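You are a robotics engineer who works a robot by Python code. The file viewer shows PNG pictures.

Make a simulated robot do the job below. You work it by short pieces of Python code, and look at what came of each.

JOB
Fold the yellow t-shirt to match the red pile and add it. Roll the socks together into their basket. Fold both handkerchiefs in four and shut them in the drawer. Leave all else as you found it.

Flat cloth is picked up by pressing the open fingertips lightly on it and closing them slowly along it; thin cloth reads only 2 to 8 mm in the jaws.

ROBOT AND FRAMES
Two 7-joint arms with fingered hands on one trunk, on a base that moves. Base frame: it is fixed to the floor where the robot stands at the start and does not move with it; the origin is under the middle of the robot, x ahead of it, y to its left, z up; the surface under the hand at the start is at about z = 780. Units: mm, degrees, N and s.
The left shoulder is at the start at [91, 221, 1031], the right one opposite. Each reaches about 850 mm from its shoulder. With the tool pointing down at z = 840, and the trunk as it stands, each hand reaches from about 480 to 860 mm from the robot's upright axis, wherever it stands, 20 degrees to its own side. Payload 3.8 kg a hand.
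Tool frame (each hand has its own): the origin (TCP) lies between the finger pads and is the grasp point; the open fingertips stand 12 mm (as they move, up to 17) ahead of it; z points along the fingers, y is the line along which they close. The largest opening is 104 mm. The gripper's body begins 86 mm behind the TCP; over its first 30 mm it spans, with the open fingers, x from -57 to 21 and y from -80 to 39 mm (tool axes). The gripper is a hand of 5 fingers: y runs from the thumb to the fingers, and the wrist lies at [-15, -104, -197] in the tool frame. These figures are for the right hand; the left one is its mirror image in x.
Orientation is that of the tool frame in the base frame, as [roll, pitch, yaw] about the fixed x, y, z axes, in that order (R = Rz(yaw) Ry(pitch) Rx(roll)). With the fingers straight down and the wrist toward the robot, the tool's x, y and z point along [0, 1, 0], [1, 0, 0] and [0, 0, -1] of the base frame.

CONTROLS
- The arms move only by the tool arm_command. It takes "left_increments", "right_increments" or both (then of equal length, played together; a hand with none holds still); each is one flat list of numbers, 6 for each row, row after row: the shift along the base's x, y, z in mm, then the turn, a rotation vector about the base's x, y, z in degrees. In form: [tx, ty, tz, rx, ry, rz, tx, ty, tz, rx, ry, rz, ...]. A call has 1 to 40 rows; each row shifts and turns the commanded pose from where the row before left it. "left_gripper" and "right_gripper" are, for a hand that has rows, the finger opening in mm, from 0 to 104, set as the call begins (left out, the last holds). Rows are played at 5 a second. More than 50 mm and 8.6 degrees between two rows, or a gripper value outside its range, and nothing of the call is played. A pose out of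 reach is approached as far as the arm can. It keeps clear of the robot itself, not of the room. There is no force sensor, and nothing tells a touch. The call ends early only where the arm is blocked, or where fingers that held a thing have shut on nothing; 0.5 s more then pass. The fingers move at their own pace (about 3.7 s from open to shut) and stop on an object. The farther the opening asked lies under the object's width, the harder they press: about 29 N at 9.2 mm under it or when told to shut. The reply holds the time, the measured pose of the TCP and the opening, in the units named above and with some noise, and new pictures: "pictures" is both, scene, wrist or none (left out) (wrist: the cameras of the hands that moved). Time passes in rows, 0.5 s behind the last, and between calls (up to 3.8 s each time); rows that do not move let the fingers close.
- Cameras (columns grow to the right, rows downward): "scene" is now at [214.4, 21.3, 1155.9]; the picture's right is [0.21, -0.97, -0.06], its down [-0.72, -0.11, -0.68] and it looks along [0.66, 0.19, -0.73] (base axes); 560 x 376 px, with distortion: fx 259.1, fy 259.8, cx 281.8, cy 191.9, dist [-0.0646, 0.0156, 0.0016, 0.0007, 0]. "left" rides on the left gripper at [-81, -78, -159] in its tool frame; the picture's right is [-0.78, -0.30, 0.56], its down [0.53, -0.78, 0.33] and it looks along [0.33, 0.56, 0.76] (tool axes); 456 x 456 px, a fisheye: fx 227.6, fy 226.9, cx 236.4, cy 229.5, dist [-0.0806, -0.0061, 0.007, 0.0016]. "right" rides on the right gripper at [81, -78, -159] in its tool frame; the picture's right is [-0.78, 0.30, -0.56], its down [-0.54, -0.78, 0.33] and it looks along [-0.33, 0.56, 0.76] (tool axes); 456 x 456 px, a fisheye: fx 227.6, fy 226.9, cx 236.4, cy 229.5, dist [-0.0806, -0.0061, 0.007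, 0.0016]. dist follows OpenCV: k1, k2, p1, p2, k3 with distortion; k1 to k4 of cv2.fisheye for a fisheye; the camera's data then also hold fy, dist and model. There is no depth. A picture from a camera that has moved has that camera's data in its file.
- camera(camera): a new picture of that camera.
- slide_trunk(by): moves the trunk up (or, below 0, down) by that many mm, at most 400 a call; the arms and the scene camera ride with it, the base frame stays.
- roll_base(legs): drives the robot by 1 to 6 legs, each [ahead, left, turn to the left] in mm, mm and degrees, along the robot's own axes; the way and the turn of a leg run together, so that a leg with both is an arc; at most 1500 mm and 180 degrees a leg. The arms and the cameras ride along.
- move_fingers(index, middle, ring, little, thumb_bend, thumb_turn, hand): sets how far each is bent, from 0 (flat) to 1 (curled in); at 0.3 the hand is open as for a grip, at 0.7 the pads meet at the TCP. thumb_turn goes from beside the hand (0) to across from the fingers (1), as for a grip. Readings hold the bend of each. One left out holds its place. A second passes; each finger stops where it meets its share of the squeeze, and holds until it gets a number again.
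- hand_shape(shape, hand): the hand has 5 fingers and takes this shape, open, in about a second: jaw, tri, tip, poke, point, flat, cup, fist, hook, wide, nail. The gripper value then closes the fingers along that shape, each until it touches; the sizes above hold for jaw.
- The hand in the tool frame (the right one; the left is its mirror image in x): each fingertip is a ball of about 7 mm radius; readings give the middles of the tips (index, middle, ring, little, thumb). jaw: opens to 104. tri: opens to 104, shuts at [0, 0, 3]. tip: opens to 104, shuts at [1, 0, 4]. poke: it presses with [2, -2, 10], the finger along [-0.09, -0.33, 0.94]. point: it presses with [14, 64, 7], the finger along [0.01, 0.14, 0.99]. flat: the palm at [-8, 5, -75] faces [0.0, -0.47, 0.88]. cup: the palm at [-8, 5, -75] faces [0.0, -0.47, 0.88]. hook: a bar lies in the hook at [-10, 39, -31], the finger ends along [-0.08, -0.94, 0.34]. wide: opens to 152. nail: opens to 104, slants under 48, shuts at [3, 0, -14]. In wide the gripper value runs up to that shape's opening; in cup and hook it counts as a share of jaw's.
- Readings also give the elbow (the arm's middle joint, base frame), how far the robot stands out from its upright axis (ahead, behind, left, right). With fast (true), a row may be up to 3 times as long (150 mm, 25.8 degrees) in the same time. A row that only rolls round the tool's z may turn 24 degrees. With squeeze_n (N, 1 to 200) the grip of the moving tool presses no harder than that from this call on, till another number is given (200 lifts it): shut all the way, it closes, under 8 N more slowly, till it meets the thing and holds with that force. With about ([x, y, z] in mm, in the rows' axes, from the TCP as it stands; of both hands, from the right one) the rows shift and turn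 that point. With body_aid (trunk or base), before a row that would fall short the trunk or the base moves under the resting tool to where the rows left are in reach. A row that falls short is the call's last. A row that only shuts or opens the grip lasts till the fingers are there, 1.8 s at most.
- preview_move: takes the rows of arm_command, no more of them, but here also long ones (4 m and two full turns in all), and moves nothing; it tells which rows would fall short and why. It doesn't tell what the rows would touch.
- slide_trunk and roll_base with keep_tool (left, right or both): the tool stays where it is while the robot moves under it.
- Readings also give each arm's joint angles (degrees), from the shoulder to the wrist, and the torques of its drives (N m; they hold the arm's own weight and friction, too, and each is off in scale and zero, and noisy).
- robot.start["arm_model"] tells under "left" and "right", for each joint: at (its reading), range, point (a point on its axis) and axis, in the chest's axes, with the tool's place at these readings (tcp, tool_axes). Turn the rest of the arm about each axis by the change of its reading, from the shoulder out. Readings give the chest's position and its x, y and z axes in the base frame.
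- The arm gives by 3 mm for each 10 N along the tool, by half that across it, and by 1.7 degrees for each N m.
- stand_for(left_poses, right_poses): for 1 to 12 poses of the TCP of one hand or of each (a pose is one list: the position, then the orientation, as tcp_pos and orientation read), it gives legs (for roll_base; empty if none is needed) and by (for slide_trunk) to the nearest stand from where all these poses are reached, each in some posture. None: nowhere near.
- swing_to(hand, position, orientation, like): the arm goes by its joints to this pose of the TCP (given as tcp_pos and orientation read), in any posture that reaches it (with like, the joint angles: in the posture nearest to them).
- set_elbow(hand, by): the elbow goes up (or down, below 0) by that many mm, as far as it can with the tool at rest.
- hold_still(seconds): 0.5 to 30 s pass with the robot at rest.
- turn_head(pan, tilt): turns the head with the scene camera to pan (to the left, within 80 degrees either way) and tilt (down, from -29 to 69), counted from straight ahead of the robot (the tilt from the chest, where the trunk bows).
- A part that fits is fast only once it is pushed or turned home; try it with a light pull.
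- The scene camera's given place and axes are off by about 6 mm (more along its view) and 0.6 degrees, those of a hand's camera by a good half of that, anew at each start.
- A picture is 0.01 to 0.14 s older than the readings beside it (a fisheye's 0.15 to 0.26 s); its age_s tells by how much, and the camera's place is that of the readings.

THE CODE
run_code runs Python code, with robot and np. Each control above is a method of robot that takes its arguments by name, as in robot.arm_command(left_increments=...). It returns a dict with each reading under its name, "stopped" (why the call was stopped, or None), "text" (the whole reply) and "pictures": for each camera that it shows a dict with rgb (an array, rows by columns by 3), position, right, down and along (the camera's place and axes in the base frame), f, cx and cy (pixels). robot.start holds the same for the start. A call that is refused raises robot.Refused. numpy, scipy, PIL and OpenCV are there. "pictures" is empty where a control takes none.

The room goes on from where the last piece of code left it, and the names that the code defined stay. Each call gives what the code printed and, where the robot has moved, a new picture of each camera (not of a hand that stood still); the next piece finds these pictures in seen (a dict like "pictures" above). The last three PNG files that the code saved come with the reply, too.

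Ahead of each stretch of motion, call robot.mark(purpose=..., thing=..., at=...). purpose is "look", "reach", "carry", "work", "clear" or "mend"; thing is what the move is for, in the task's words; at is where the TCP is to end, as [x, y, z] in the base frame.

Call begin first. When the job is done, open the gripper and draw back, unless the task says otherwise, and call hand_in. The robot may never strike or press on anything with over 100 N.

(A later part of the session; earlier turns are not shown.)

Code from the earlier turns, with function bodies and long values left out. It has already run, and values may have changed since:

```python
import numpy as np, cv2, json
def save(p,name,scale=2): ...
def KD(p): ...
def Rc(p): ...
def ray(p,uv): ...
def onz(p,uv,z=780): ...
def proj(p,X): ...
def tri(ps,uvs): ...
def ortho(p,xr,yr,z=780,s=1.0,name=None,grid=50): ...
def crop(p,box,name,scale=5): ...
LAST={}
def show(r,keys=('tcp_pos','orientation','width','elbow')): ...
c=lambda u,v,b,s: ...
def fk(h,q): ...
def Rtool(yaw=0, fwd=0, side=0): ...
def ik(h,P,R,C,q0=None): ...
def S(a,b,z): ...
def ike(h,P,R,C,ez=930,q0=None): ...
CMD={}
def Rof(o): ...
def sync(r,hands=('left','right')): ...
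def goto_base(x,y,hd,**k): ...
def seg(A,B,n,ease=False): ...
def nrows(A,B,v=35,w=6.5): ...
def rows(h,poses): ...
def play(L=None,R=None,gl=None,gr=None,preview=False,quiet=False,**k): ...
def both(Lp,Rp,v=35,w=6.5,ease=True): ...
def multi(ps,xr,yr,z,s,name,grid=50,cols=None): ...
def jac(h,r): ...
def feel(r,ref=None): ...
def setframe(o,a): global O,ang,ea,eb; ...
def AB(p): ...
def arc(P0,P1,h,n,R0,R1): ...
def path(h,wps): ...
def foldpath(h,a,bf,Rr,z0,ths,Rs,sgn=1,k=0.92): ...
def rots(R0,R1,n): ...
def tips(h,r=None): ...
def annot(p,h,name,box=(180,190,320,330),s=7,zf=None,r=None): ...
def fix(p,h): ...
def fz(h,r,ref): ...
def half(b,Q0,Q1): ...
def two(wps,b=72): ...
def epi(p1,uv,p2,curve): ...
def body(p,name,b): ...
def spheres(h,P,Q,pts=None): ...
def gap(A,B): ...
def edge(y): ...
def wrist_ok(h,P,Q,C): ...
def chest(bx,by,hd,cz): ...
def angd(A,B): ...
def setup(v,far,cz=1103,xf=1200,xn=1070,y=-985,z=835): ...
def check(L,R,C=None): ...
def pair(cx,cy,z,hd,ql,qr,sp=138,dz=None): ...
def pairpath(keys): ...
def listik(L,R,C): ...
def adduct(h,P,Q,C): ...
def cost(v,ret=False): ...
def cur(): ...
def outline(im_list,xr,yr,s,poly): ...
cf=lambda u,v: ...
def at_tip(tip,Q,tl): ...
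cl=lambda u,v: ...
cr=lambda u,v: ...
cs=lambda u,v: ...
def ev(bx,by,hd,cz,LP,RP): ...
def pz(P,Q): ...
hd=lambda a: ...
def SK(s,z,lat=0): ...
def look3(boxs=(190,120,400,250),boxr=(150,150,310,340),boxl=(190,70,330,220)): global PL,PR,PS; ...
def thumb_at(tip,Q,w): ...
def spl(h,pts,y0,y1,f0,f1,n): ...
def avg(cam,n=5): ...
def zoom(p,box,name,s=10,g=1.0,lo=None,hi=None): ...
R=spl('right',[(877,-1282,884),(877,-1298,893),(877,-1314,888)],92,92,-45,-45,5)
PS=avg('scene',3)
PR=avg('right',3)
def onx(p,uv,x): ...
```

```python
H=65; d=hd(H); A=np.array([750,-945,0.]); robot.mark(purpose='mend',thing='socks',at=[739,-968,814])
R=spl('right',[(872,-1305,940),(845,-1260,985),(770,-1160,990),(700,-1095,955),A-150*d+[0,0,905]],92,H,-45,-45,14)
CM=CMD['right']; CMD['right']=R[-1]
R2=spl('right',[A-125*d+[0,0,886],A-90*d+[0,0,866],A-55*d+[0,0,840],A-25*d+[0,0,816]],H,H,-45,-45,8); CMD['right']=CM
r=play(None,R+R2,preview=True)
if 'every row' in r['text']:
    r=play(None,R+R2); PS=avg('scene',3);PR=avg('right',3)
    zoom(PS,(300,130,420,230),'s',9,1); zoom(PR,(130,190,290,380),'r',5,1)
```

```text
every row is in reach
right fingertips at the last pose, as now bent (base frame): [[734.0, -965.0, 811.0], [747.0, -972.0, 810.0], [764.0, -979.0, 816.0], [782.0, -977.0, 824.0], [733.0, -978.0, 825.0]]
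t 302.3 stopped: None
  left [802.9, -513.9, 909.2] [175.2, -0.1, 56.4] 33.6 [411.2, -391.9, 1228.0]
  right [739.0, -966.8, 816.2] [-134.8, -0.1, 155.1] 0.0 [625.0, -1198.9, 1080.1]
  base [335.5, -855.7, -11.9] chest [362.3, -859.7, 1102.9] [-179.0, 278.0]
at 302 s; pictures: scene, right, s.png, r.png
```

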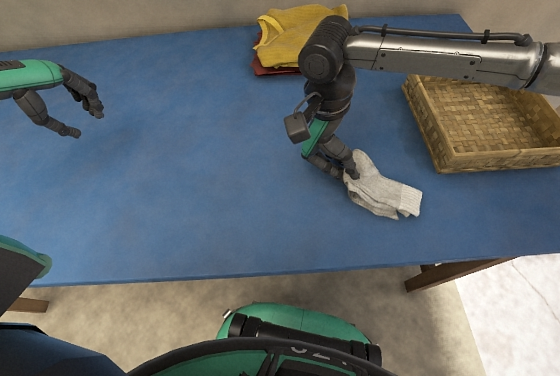

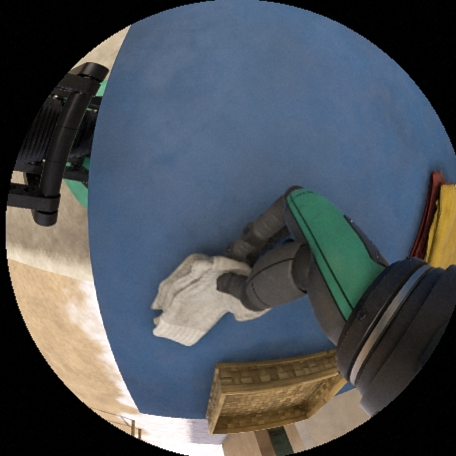

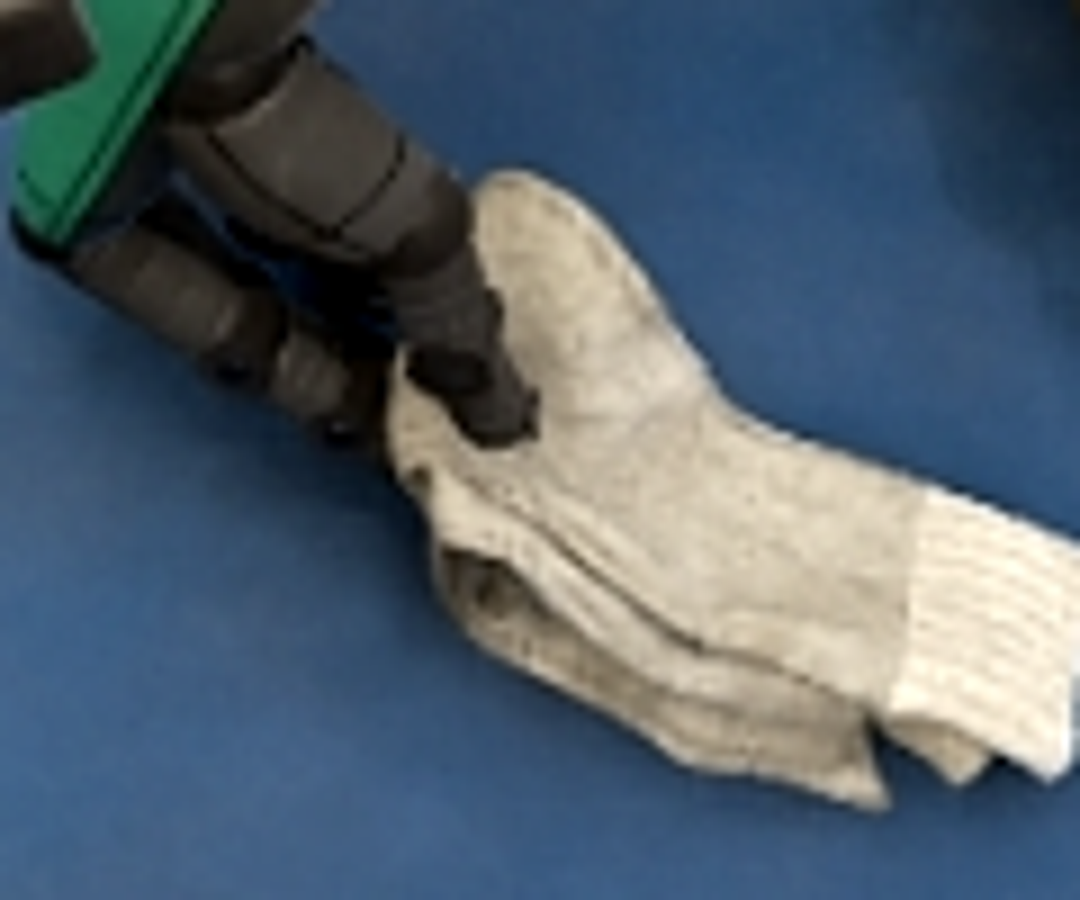

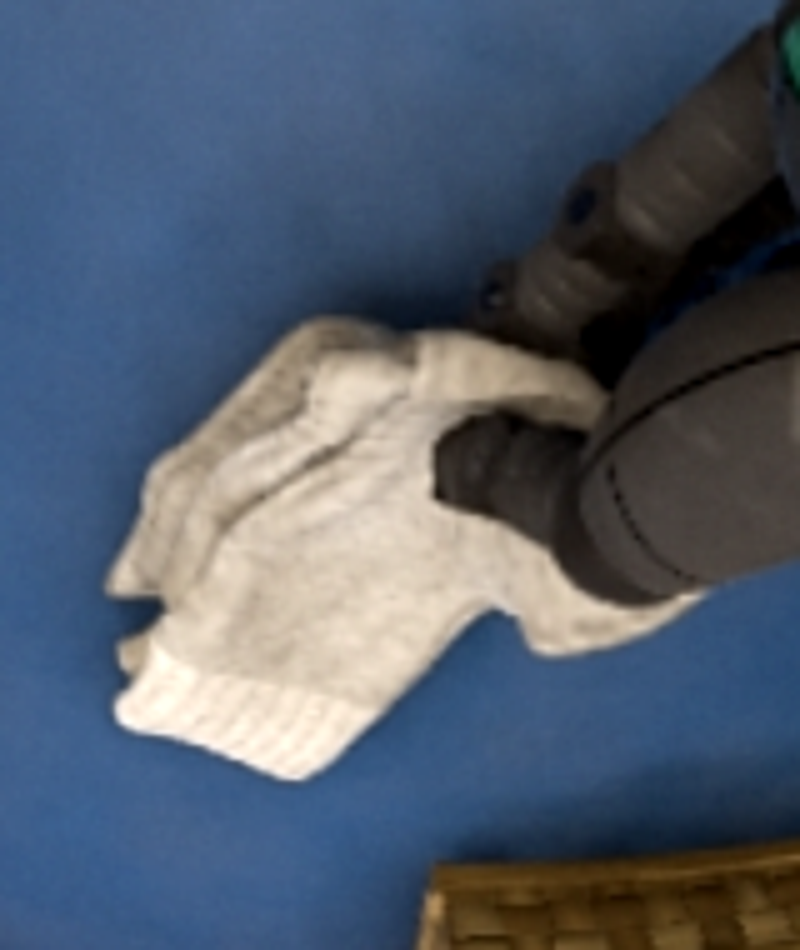

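```python
th0=tips('right')[4].copy(); print(th0)
R=[]
for i,f in enumerate([-44,-39,-32,-24,-16,-9,-2]):
    w=min(40,max(0,(i+1)*5.6)); Q=Rtool(H,f,0); R.append((thumb_at(th0+1.0*(i+1)*d+[0,0,-1.5*(i+1)],Q,w),Q))
R+= [(thumb_at(th0+5*d+[0,0,8],Rtool(H,4,0),40),Rtool(H,4,0)),(thumb_at(th0-20*d+[0,0,26],Rtool(H-2,8,0),40),Rtool(H-2,8,0)),(thumb_at(th0-55*d+[0,0,28],Rtool(H-4,10,0),40),Rtool(H-4,10,0))]
print([ (round((p+Q@[6,min(40,(i+1)*5.6)/2+7,4])[2])) for i,(p,Q) in enumerate(R)])
r=play(None,R,preview=True)
if 'every row' in r['text']:
    r=play(None,R,gr=40); PS=avg('scene',3);PR=avg('right',3)
    zoom(PS,(320,130,440,230),'s',9,1); zoom(PR,(130,210,290,400),'r',5,1); multi([PR,PS],(640,820),(-1120,-920),795,3.8,'m',grid=20)
```

```text
[ 734.54403094 -979.0451813   824.16303175]
[808, 804, 802, 802, 804, 807, 811, 835, 857, 861]
every row is in reach
right fingertips at the last pose, as now bent (base frame): [[721.0, -999.0, 857.0], [734.0, -1005.0, 856.0], [748.0, -1018.0, 860.0], [761.0, -1027.0, 872.0], [717.0, -1018.0, 854.0]]
t 304.8 stopped: None
  left [802.6, -514.3, 909.3] [175.2, -0.1, 56.4] 33.6 [411.1, -392.0, 1227.0]
  right [724.4, -1005.7, 860.5] [169.9, 0.2, 151.4] 40.3 [435.8, -1363.1, 1054.0]
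  base [335.4, -855.7, -11.9] chest [362.1, -860.2, 1102.5] [-179.0, 278.0]
at 305 s; pictures: scene, right, s.png, r.png, m.png
```

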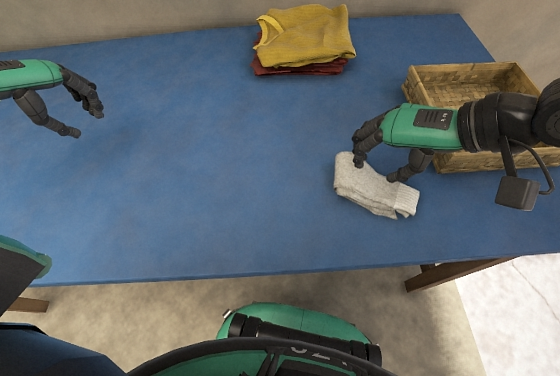

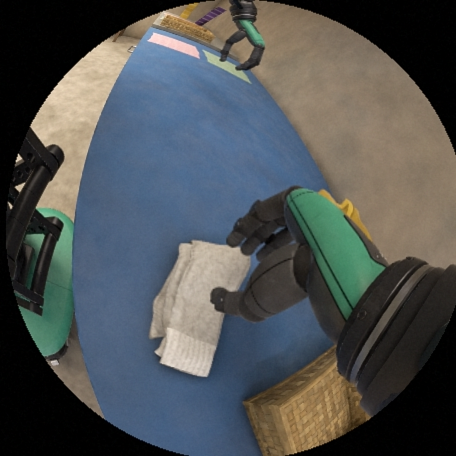

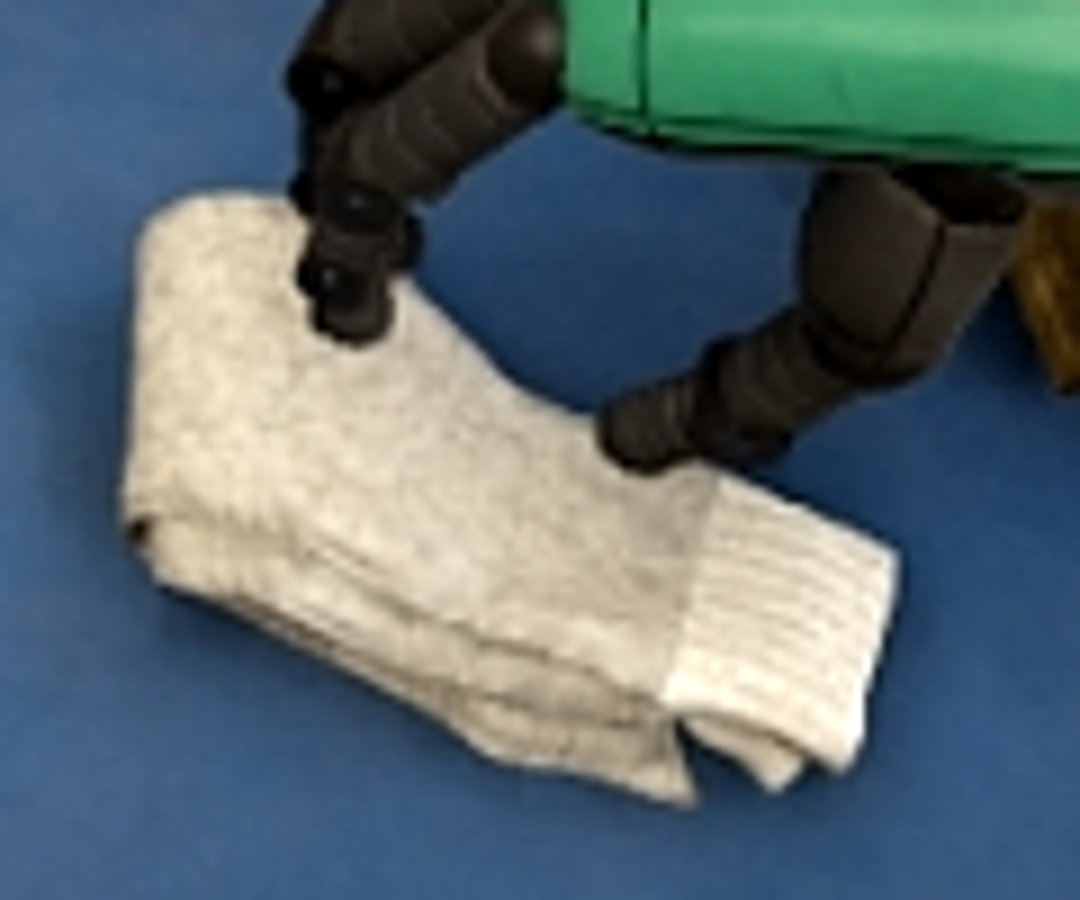

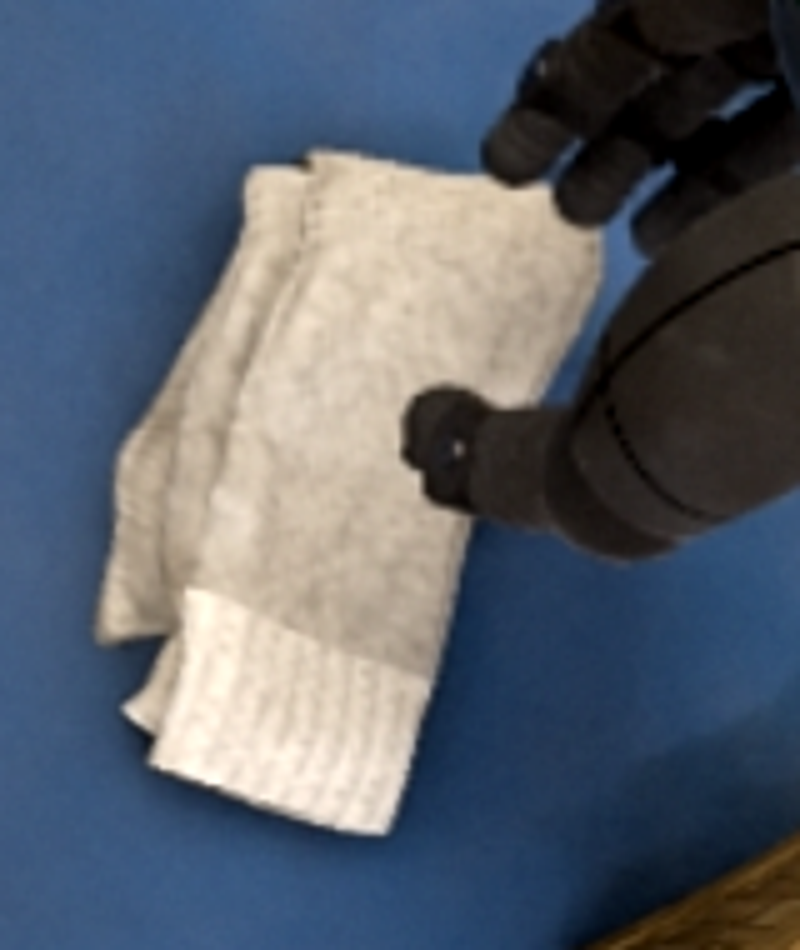

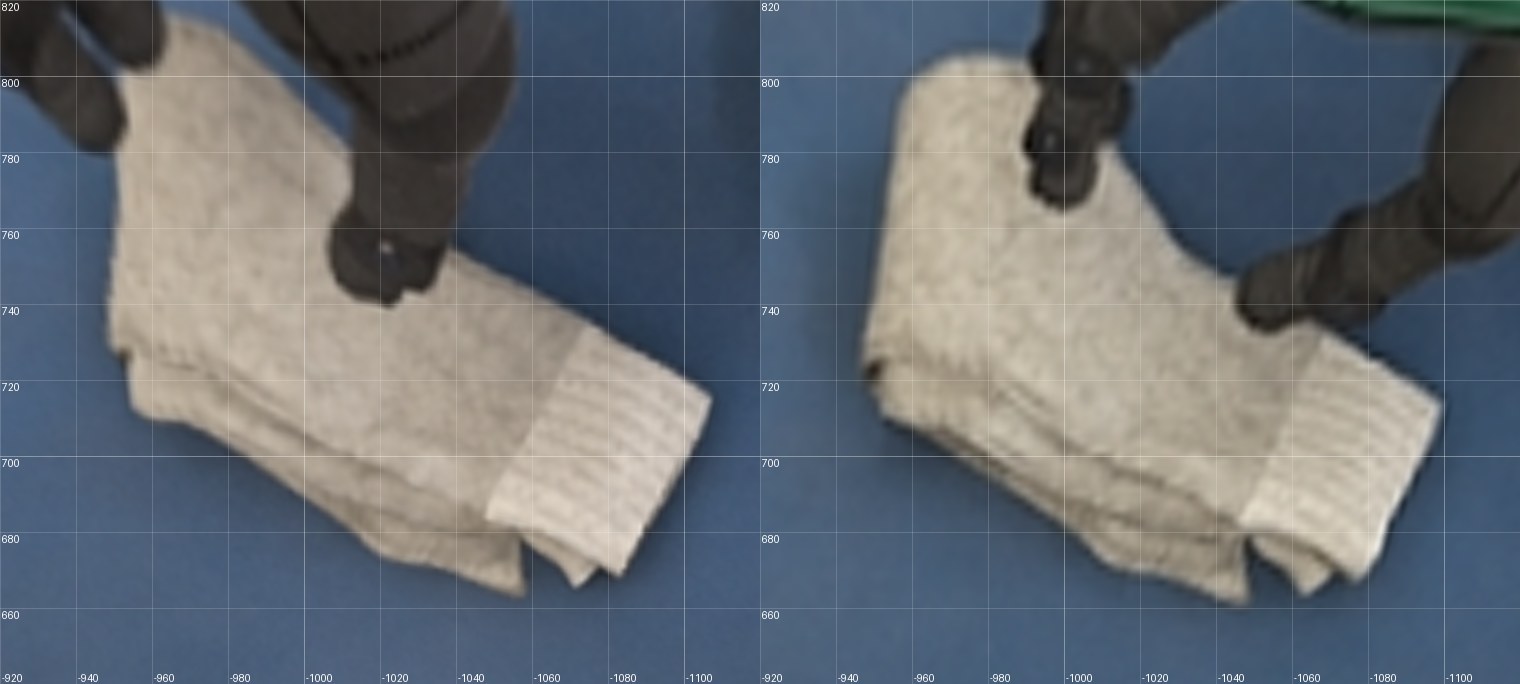

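```python
H=62; d=hd(H); Qg=Rtool(H,16,0); W=40; T0=np.array([693,-1093,0.])+8*hd(H-90)-10*d
R=path('right',[(thumb_at(T0+15*d+[0,0,835],Rtool(H,14,0),W),Rtool(H,14,0),2),(thumb_at(T0-3*d+[0,0,810],Qg,W),Qg,1),(thumb_at(T0+[0,0,793],Qg,W),Qg,2)])
P,Q=R[-1]; print('thumb base',(P+Q@[0,-68,-60]).round(),(P+Q@[-20,-80,-86]).round(),(P+Q@[-57,-80,-100]).round(),'wrist',(P+Q@[-15,-104,-197]).round())
r=play(None,R,preview=True)
if 'every row' in r['text']:
    r=play(None,R); print(tips('right').round()); PS=avg('scene',2);PR=avg('right',2)
    zoom(PS,(340,130,460,240),'s',8,1); zoom(PR,(150,170,310,350),'r',5,1)
```

```text
thumb base [  669. -1155.   842.] [  678. -1181.   864.] [  709. -1202.   878.] wrist [  648. -1226.   964.]
every row is in reach
right fingertips at the last pose, as now bent (base frame): [[715.0, -1056.0, 807.0], [730.0, -1063.0, 807.0], [744.0, -1072.0, 811.0], [757.0, -1080.0, 823.0], [695.0, -1106.0, 793.0]]
t 306.0 stopped: None
  left [803.1, -514.2, 909.1] [175.2, -0.1, 56.4] 33.6 [411.1, -392.0, 1227.0]
  right [707.0, -1083.3, 803.4] [164.0, 0.0, 152.1] 40.3 [367.9, -1375.1, 1055.0]
  base [335.5, -855.7, -11.9] chest [362.6, -859.9, 1102.5] [-179.0, 278.0]
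[[  714. -1056.   807.]
 [  730. -1064.   807.]
 [  744. -1072.   811.]
 [  757. -1081.   823.]
 [  694. -1106.   792.]]
at 306 s; pictures: scene, right, s.png, r.png
```

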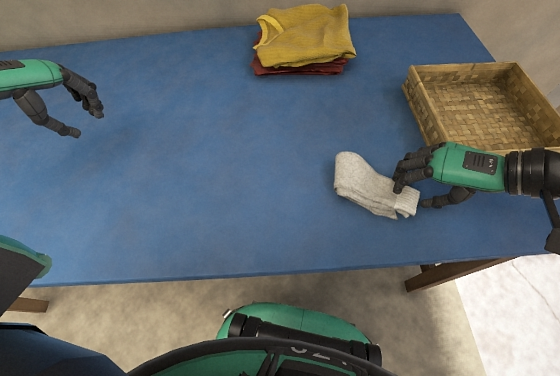

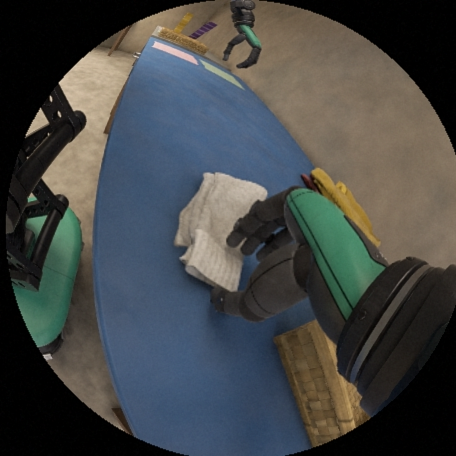

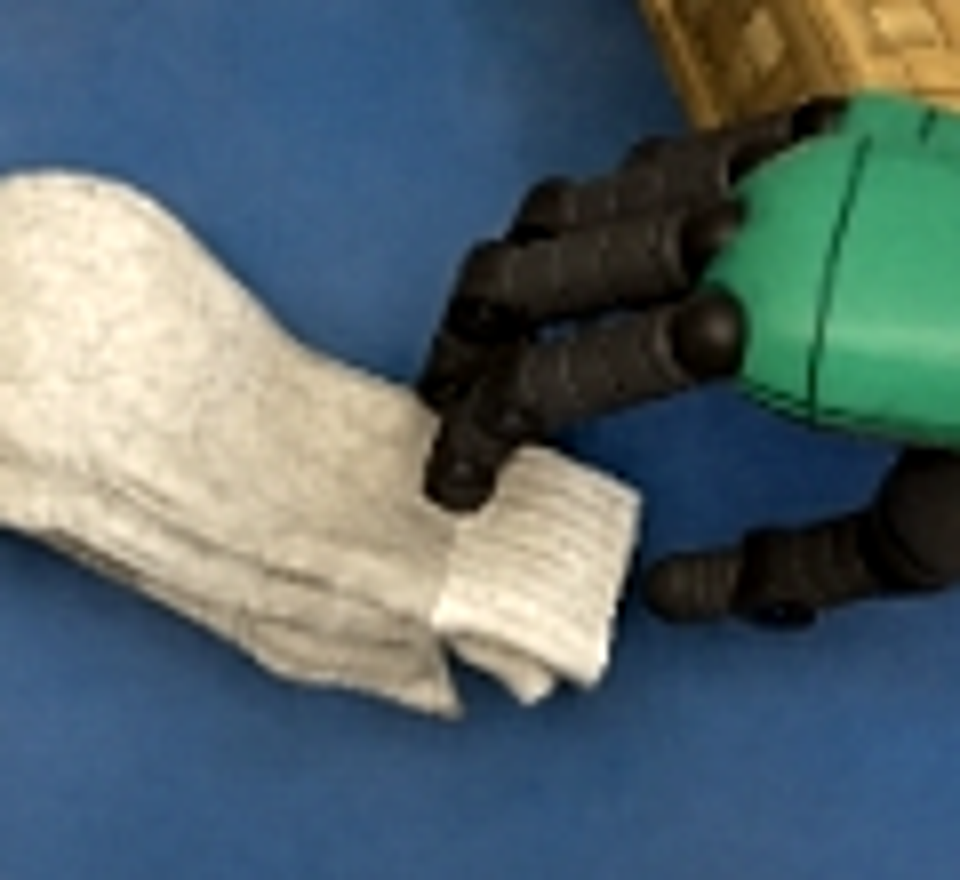

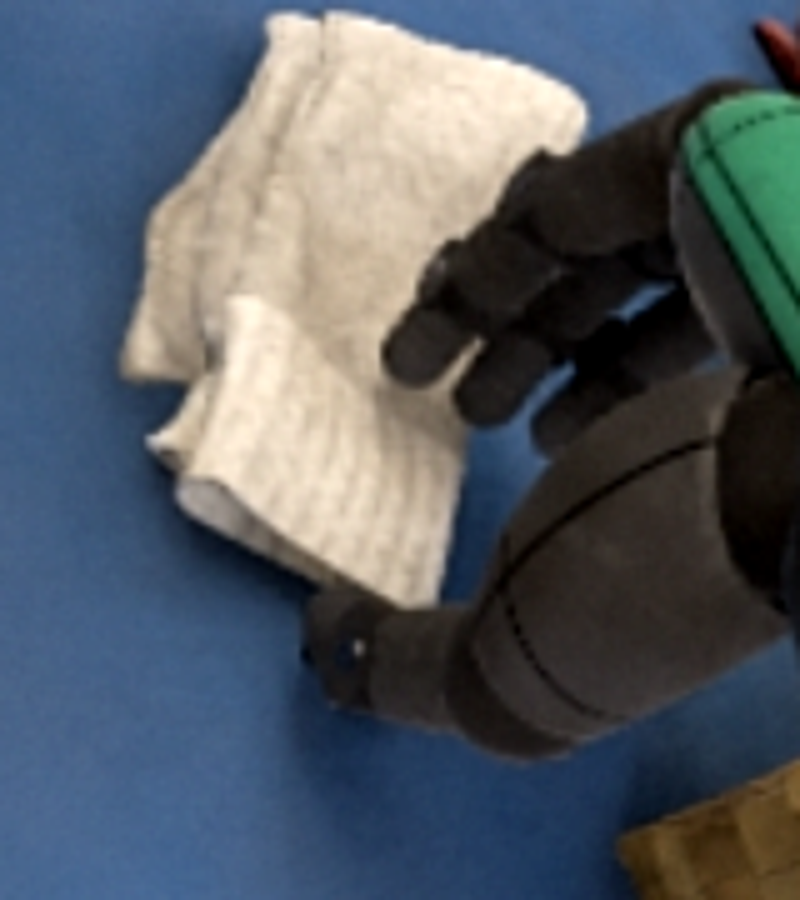

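```python
ref=dict(LAST); R=[]
for i in range(8):
    w=max(0,40-5.6*(i+1)); Q=Rtool(H,16+min(2*i,12),0); R.append((thumb_at(T0+(5.0*min(i+1,7))*d+[0,0,792.5+max(0,i-4)*1.0],Q,w),Q))
R.append(R[-1])
r=play(None,R,gr=0,quiet=True); feel(r,ref); P0=CMD['right'][0].copy(); print(tips('right').round())
R=spl('right',[P0+1*d+[0,0,18],P0+6*d+[0,0,40],P0+16*d+[0,0,60]],H,H+4,28,5,4)
r=play(None,R); PS=avg('scene',2);PR=avg('right',2)
zoom(PS,(320,110,460,240),'s',7,1); zoom(PR,(130,170,310,370),'r',5,1)
```

```text
left cmd [ 802.8 -514.   909.1] err [ 0.1 -0.1  0. ] w 33.6 tipz [  3.8   3.9   0.3 -12.7   3. ] tau [1.66, 6.4, 6.47, -2.54, 0.14, 0.45, 0.01] F~[-0.2 -0.1 -0.5]
right cmd [  714.2 -1070.1   801.7] err [ 0.4 -0.   0. ] w 0.0 tipz [  5.2   3.4   0.1 -12.1   2.6] tau [6.1, 5.41, 5.75, 2.32, 0.43, 0.13, -0.09] F~[ 2.9  2.1 -1.7]
[[  712. -1063.   799.]
 [  727. -1071.   800.]
 [  739. -1083.   802.]
 [  751. -1093.   814.]
 [  711. -1077.   795.]]
t 309.8 stopped: None
  left [803.0, -514.0, 909.0] [175.3, -0.1, 56.4] 33.6 [411.1, -391.9, 1228.0]
  right [721.8, -1055.5, 861.3] [175.2, 0.1, 156.0] 0.0 [421.9, -1368.1, 1066.0]
  base [335.5, -855.6, -11.9] chest [362.4, -859.6, 1103.6] [-179.0, 278.0]
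at 310 s; pictures: scene, right, s.png, r.png
```

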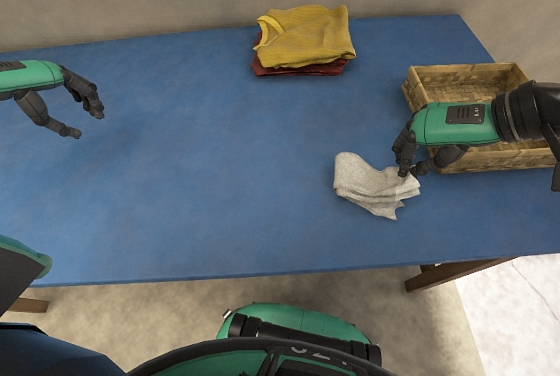

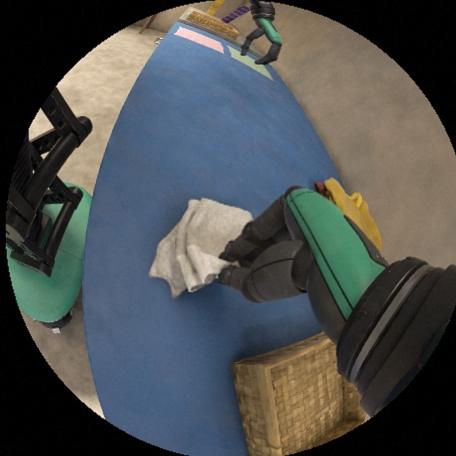

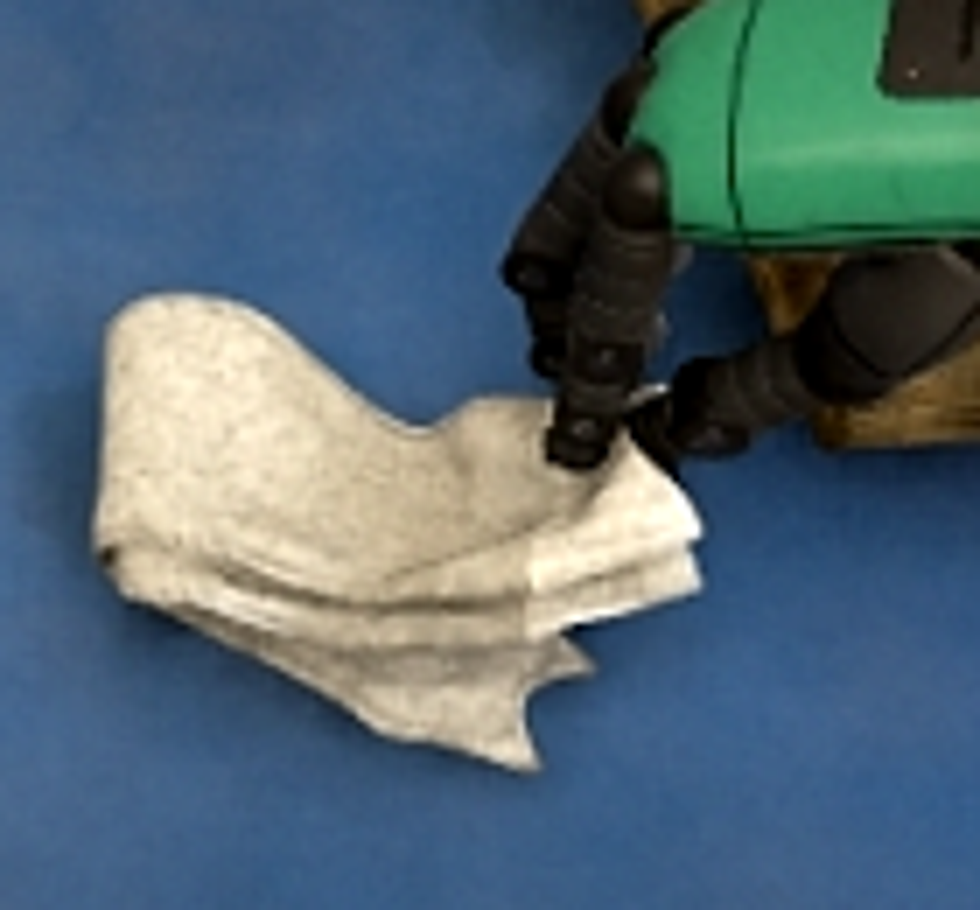

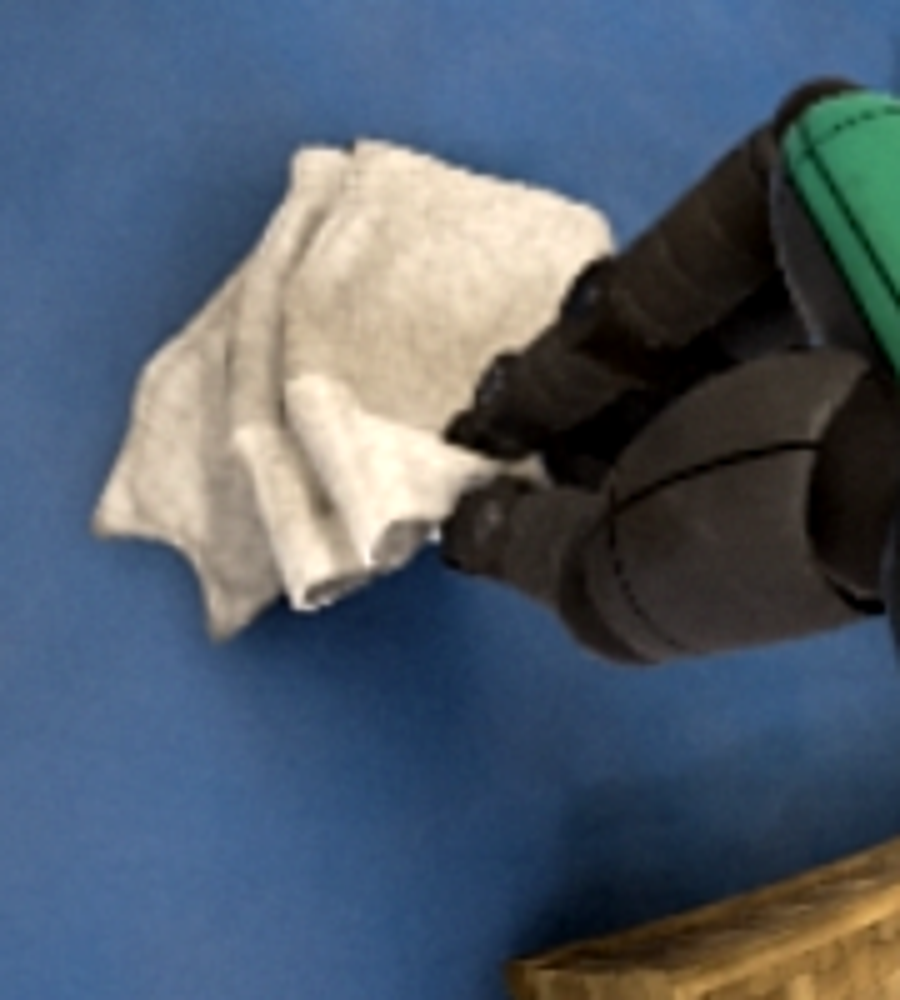

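```python
R=spl('right',[(738,-1020,888),(748,-975,906),(748,-928,906),(742,-878,884),(736,-843,850),(734,-826,818)],66,95,5,-32,12)
r=play(None,R,preview=True)
if 'every row' in r['text']:
    r=play(None,R); PS=avg('scene',2);PR=avg('right',2)
    zoom(PS,(240,120,430,240),'s',6,1); zoom(PR,(130,200,310,400),'r',5,1)
```

```text
every row is in reach
right fingertips at the last pose, as now bent (base frame): [[728.0, -825.0, 811.0], [745.0, -826.0, 814.0], [762.0, -823.0, 818.0], [776.0, -814.0, 827.0], [735.0, -834.0, 820.0]]
t 312.7 stopped: None
  left [802.9, -514.2, 909.1] [175.3, -0.1, 56.4] 33.6 [412.1, -391.7, 1229.1]
  right [734.4, -825.5, 818.0] [-147.9, 0.0, -174.6] 0.0 [645.9, -1118.1, 1084.9]
  base [335.5, -855.7, -11.9] chest [362.0, -859.9, 1104.1] [-179.0, 278.0]
at 313 s; pictures: scene, right, s.png, r.png
```

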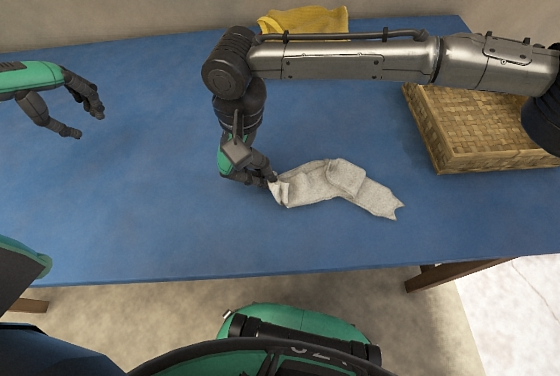

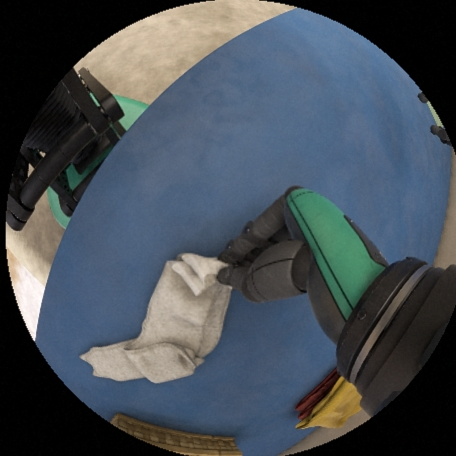

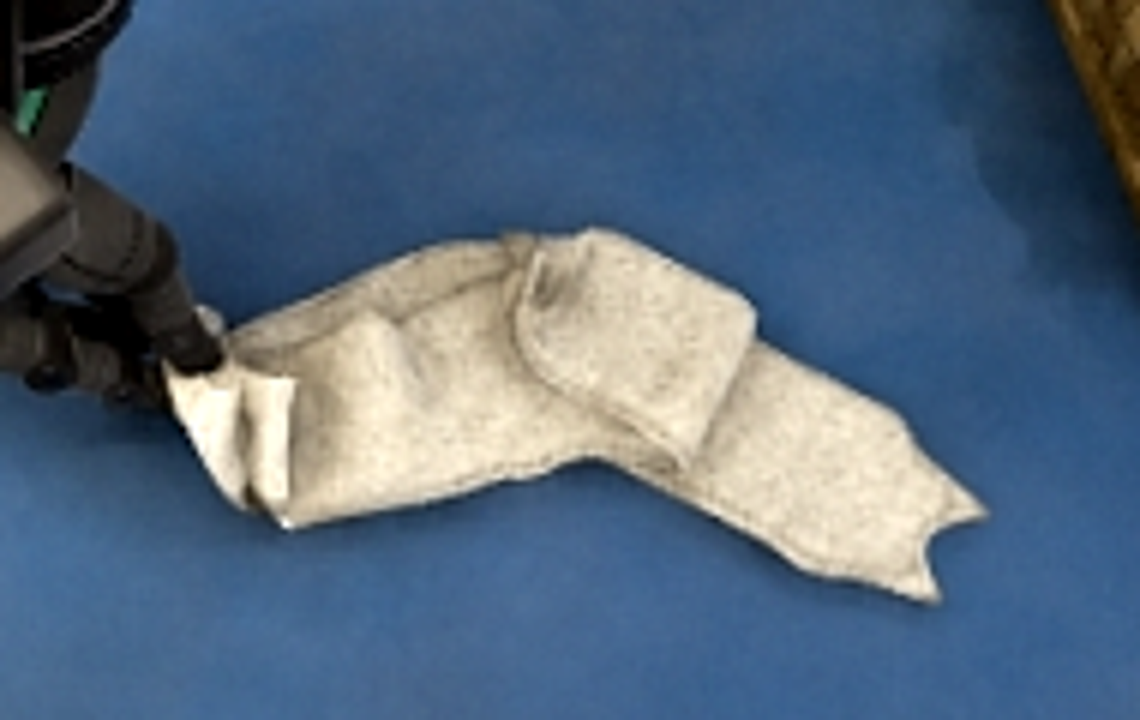

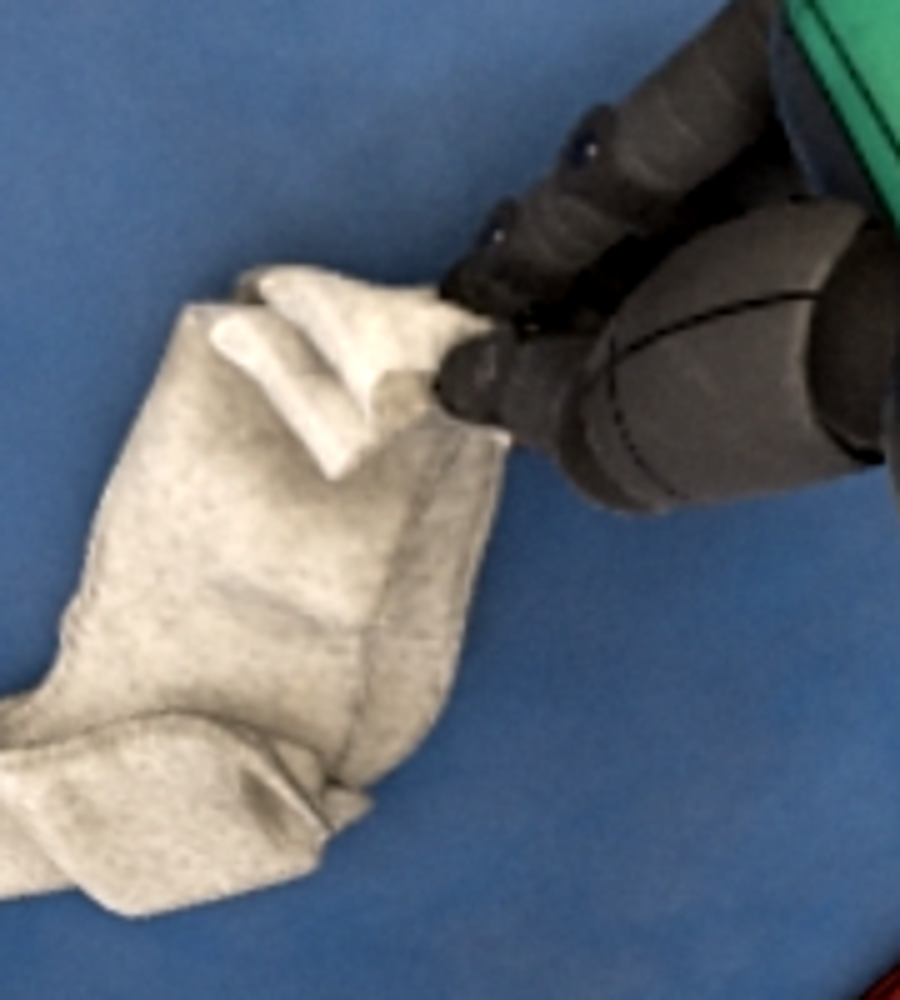

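```python
H=95; d=hd(H)
R=path('right',[([733,-818,809],Rtool(H,-40,0),2)]); r=play(None,R,quiet=True)
th0=tips('right')[4].copy(); print(th0)
R=[]
for i,f in enumerate([-38,-33,-26,-19,-12,-5]):
    w=min(32,max(0,(i+1)*5.6)); Q=Rtool(H,f,0); R.append((thumb_at(th0+2.0*(i+1)*d+[0,0,-1.6*(i+1)],Q,w),Q))
R+= [(thumb_at(th0+14*d+[0,0,10],Rtool(H,0,0),32),Rtool(H,0,0)),(thumb_at(th0+5*d+[0,0,38],Rtool(H-4,2,0),32),Rtool(H-4,2,0))]
print([ (round((p+Q@[6,min(32,(i+1)*5.6)/2+7,4])[2])) for i,(p,Q) in enumerate(R)])
CM=CMD['right']; CMD['right']=R[-1]; R+=spl('right',[(735,-900,865),(722,-990,858),(700,-1036,835)],H-4,54,2,6,8); CMD['right']=CM
r=play(None,R,preview=True)
if 'every row' in r['text']:
    r=play(None,R,gr=32); PS=avg('scene',2);PR=avg('right',2)
    zoom(PS,(240,120,430,240),'s',6,1); zoom(PR,(130,110,310,350),'r',4,1); multi([PR,PS],(640,820),(-1100,-780),788,2.6,'m',grid=20)
```

```text
[ 732.57507526 -824.65367046  810.14626347]
[795, 792, 791, 791, 792, 795, 819, 849]
every row is in reach
right fingertips at the last pose, as now bent (base frame): [[698.0, -1027.0, 830.0], [710.0, -1041.0, 831.0], [723.0, -1052.0, 835.0], [735.0, -1060.0, 847.0], [695.0, -1040.0, 831.0]]
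t 317.2 stopped: None
  left [802.6, -514.2, 909.4] [175.2, -0.1, 56.4] 33.6 [410.9, -392.1, 1228.1]
  right [699.5, -1035.8, 835.1] [174.0, 0.0, 144.2] 33.1 [399.0, -1370.1, 1044.0]
  base [335.4, -855.7, -11.9] chest [361.8, -860.1, 1103.6] [-179.0, 278.0]
at 317 s; pictures: scene, right, s.png, r.png, m.png
```

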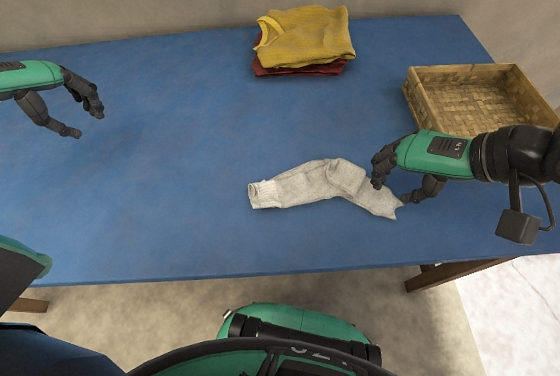

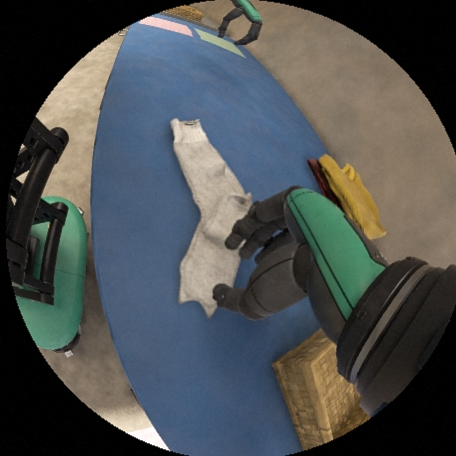

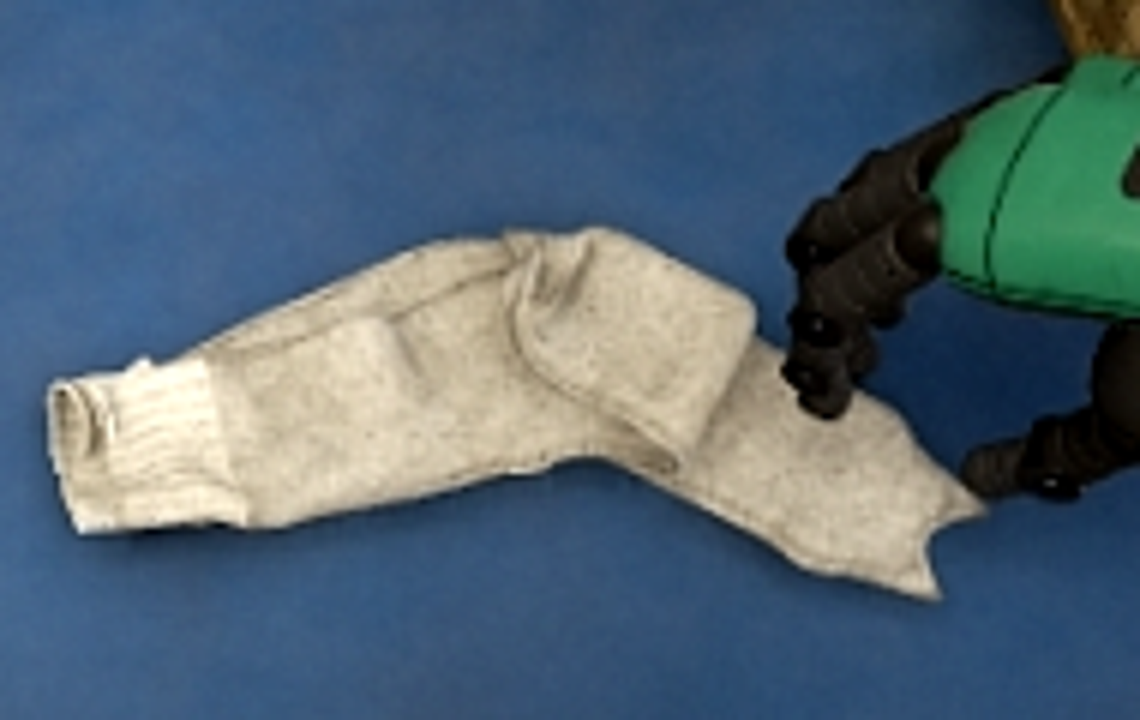

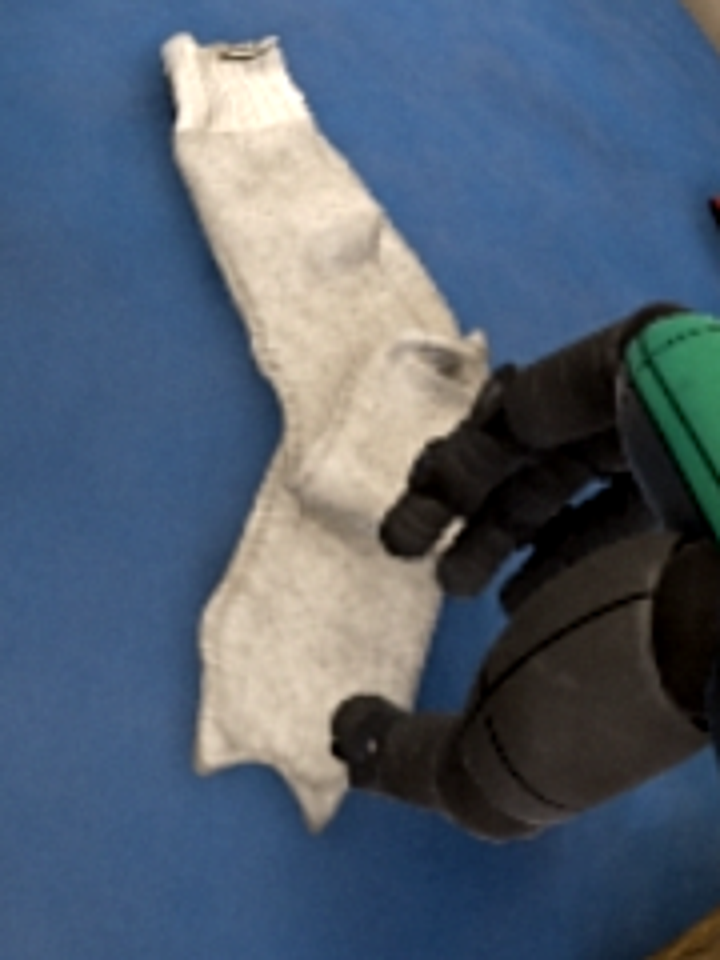

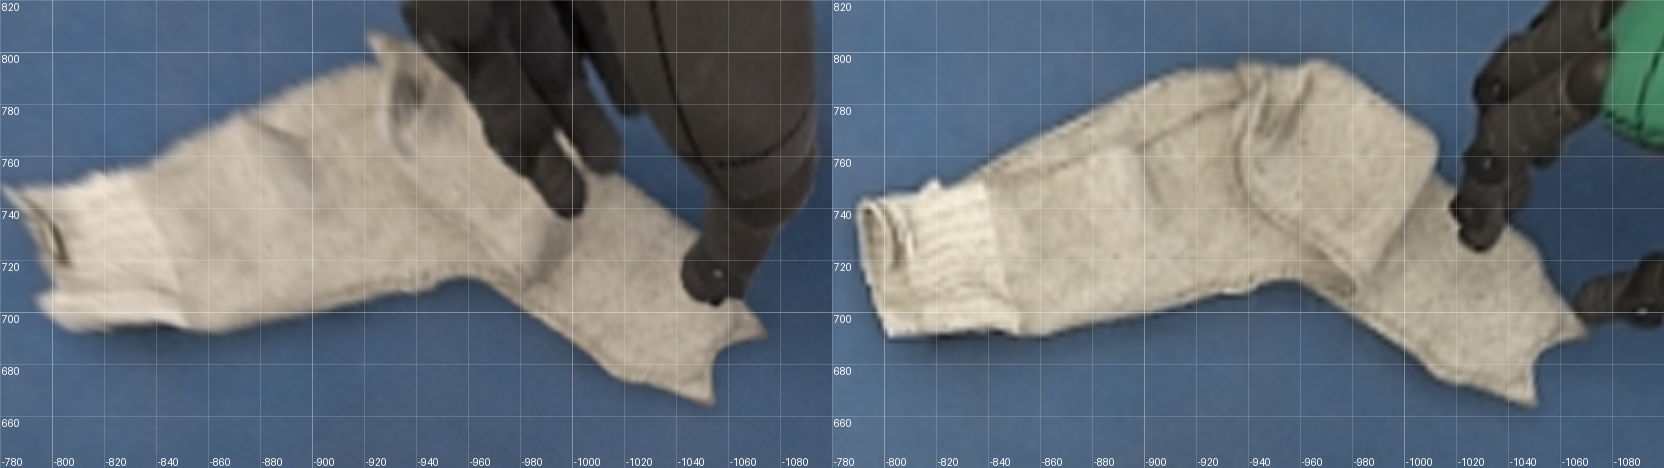

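```python
robot.mark(purpose='work',thing='socks',at=[740,-975,820])
N0=np.array([684.,-1056,0]); H=54; D0=hd(H)
def SK(s,z,lat=0): return N0+s*D0+lat*hd(H+90)+[0,0,z]
Q0=Rtool(H,1.5,0); ref=dict(LAST)
R=path('right',[(SK(23,808,1),Q0,2),(SK(23,793.5,1),Q0,2)])
r=play(None,R,gr=26,quiet=True); feel(r,ref); print('tips s',((tips('right')-N0)@D0).round(1),tips('right')[:,2].round(1))
R=path('right',[(SK(33,793.5,1),Q0,5),(SK(33,793.5,1),Q0,2)])
r=play(None,R,gr=0,quiet=True); feel(r,ref)
R=spl('right',[SK(36,808,1),SK(43,823,1),SK(54,834,1)],H,H,1.5,-18,3)
r=play(None,R); PS=avg('scene',2);PR=avg('right',2)
zoom(PS,(300,120,430,240),'s',7,1); zoom(PR,(150,170,310,350),'r',5,1)
```

```text
left cmd [ 802.8 -514.   909.1] err [-0.4  0.2 -0.1] w 33.6 tipz [  3.8   3.9   0.3 -12.7   3. ] tau [1.84, 6.53, 6.41, -1.75, 0.26, 0.38, 0.01] F~[ 1.7  0.1 -1.6]
right cmd [  696.7 -1036.8   793.5] err [0.1 0.9 2.3] w 25.8 tipz [  3.8   3.8  -0.3 -11.9   3.3] tau [4.4, 4.65, 4.43, 1.79, -0.2, 0.07, -0.09] F~[1.3 1.4 4.3]
tips s [42.4 44.6 43.6 46.8  2.7] [792.6 792.7 796.8 808.6 791.8]
left cmd [ 802.8 -514.   909.1] err [-0.5 -0.1  0.2] w 33.6 tipz [  3.8   3.9   0.3 -12.7   3. ] tau [1.71, 6.54, 6.34, -2.5, 0.18, 0.49, 0.03] F~[ 0.9 -0.7 -1.1]
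right cmd [  702.6 -1028.7   793.5] err [0.5 0.7 2.7] w 0.0 tipz [  3.7   3.9   0.5 -11.6   3.8] tau [5.52, 4.06, 3.88, 1.51, -0.23, 0.18, -0.14] F~[0.3 0.8 4.5]
t 321.7 stopped: None
  left [803.3, -513.8, 908.9] [175.3, -0.1, 56.4] 33.6 [410.9, -392.1, 1228.0]
  right [715.7, -1011.7, 833.9] [-162.0, 0.0, 144.1] 0.0 [516.1, -1320.9, 1031.0]
  base [335.5, -855.7, -11.9] chest [363.0, -859.8, 1102.9] [-179.0, 278.0]
at 322 s; pictures: scene, right, s.png, r.png
```

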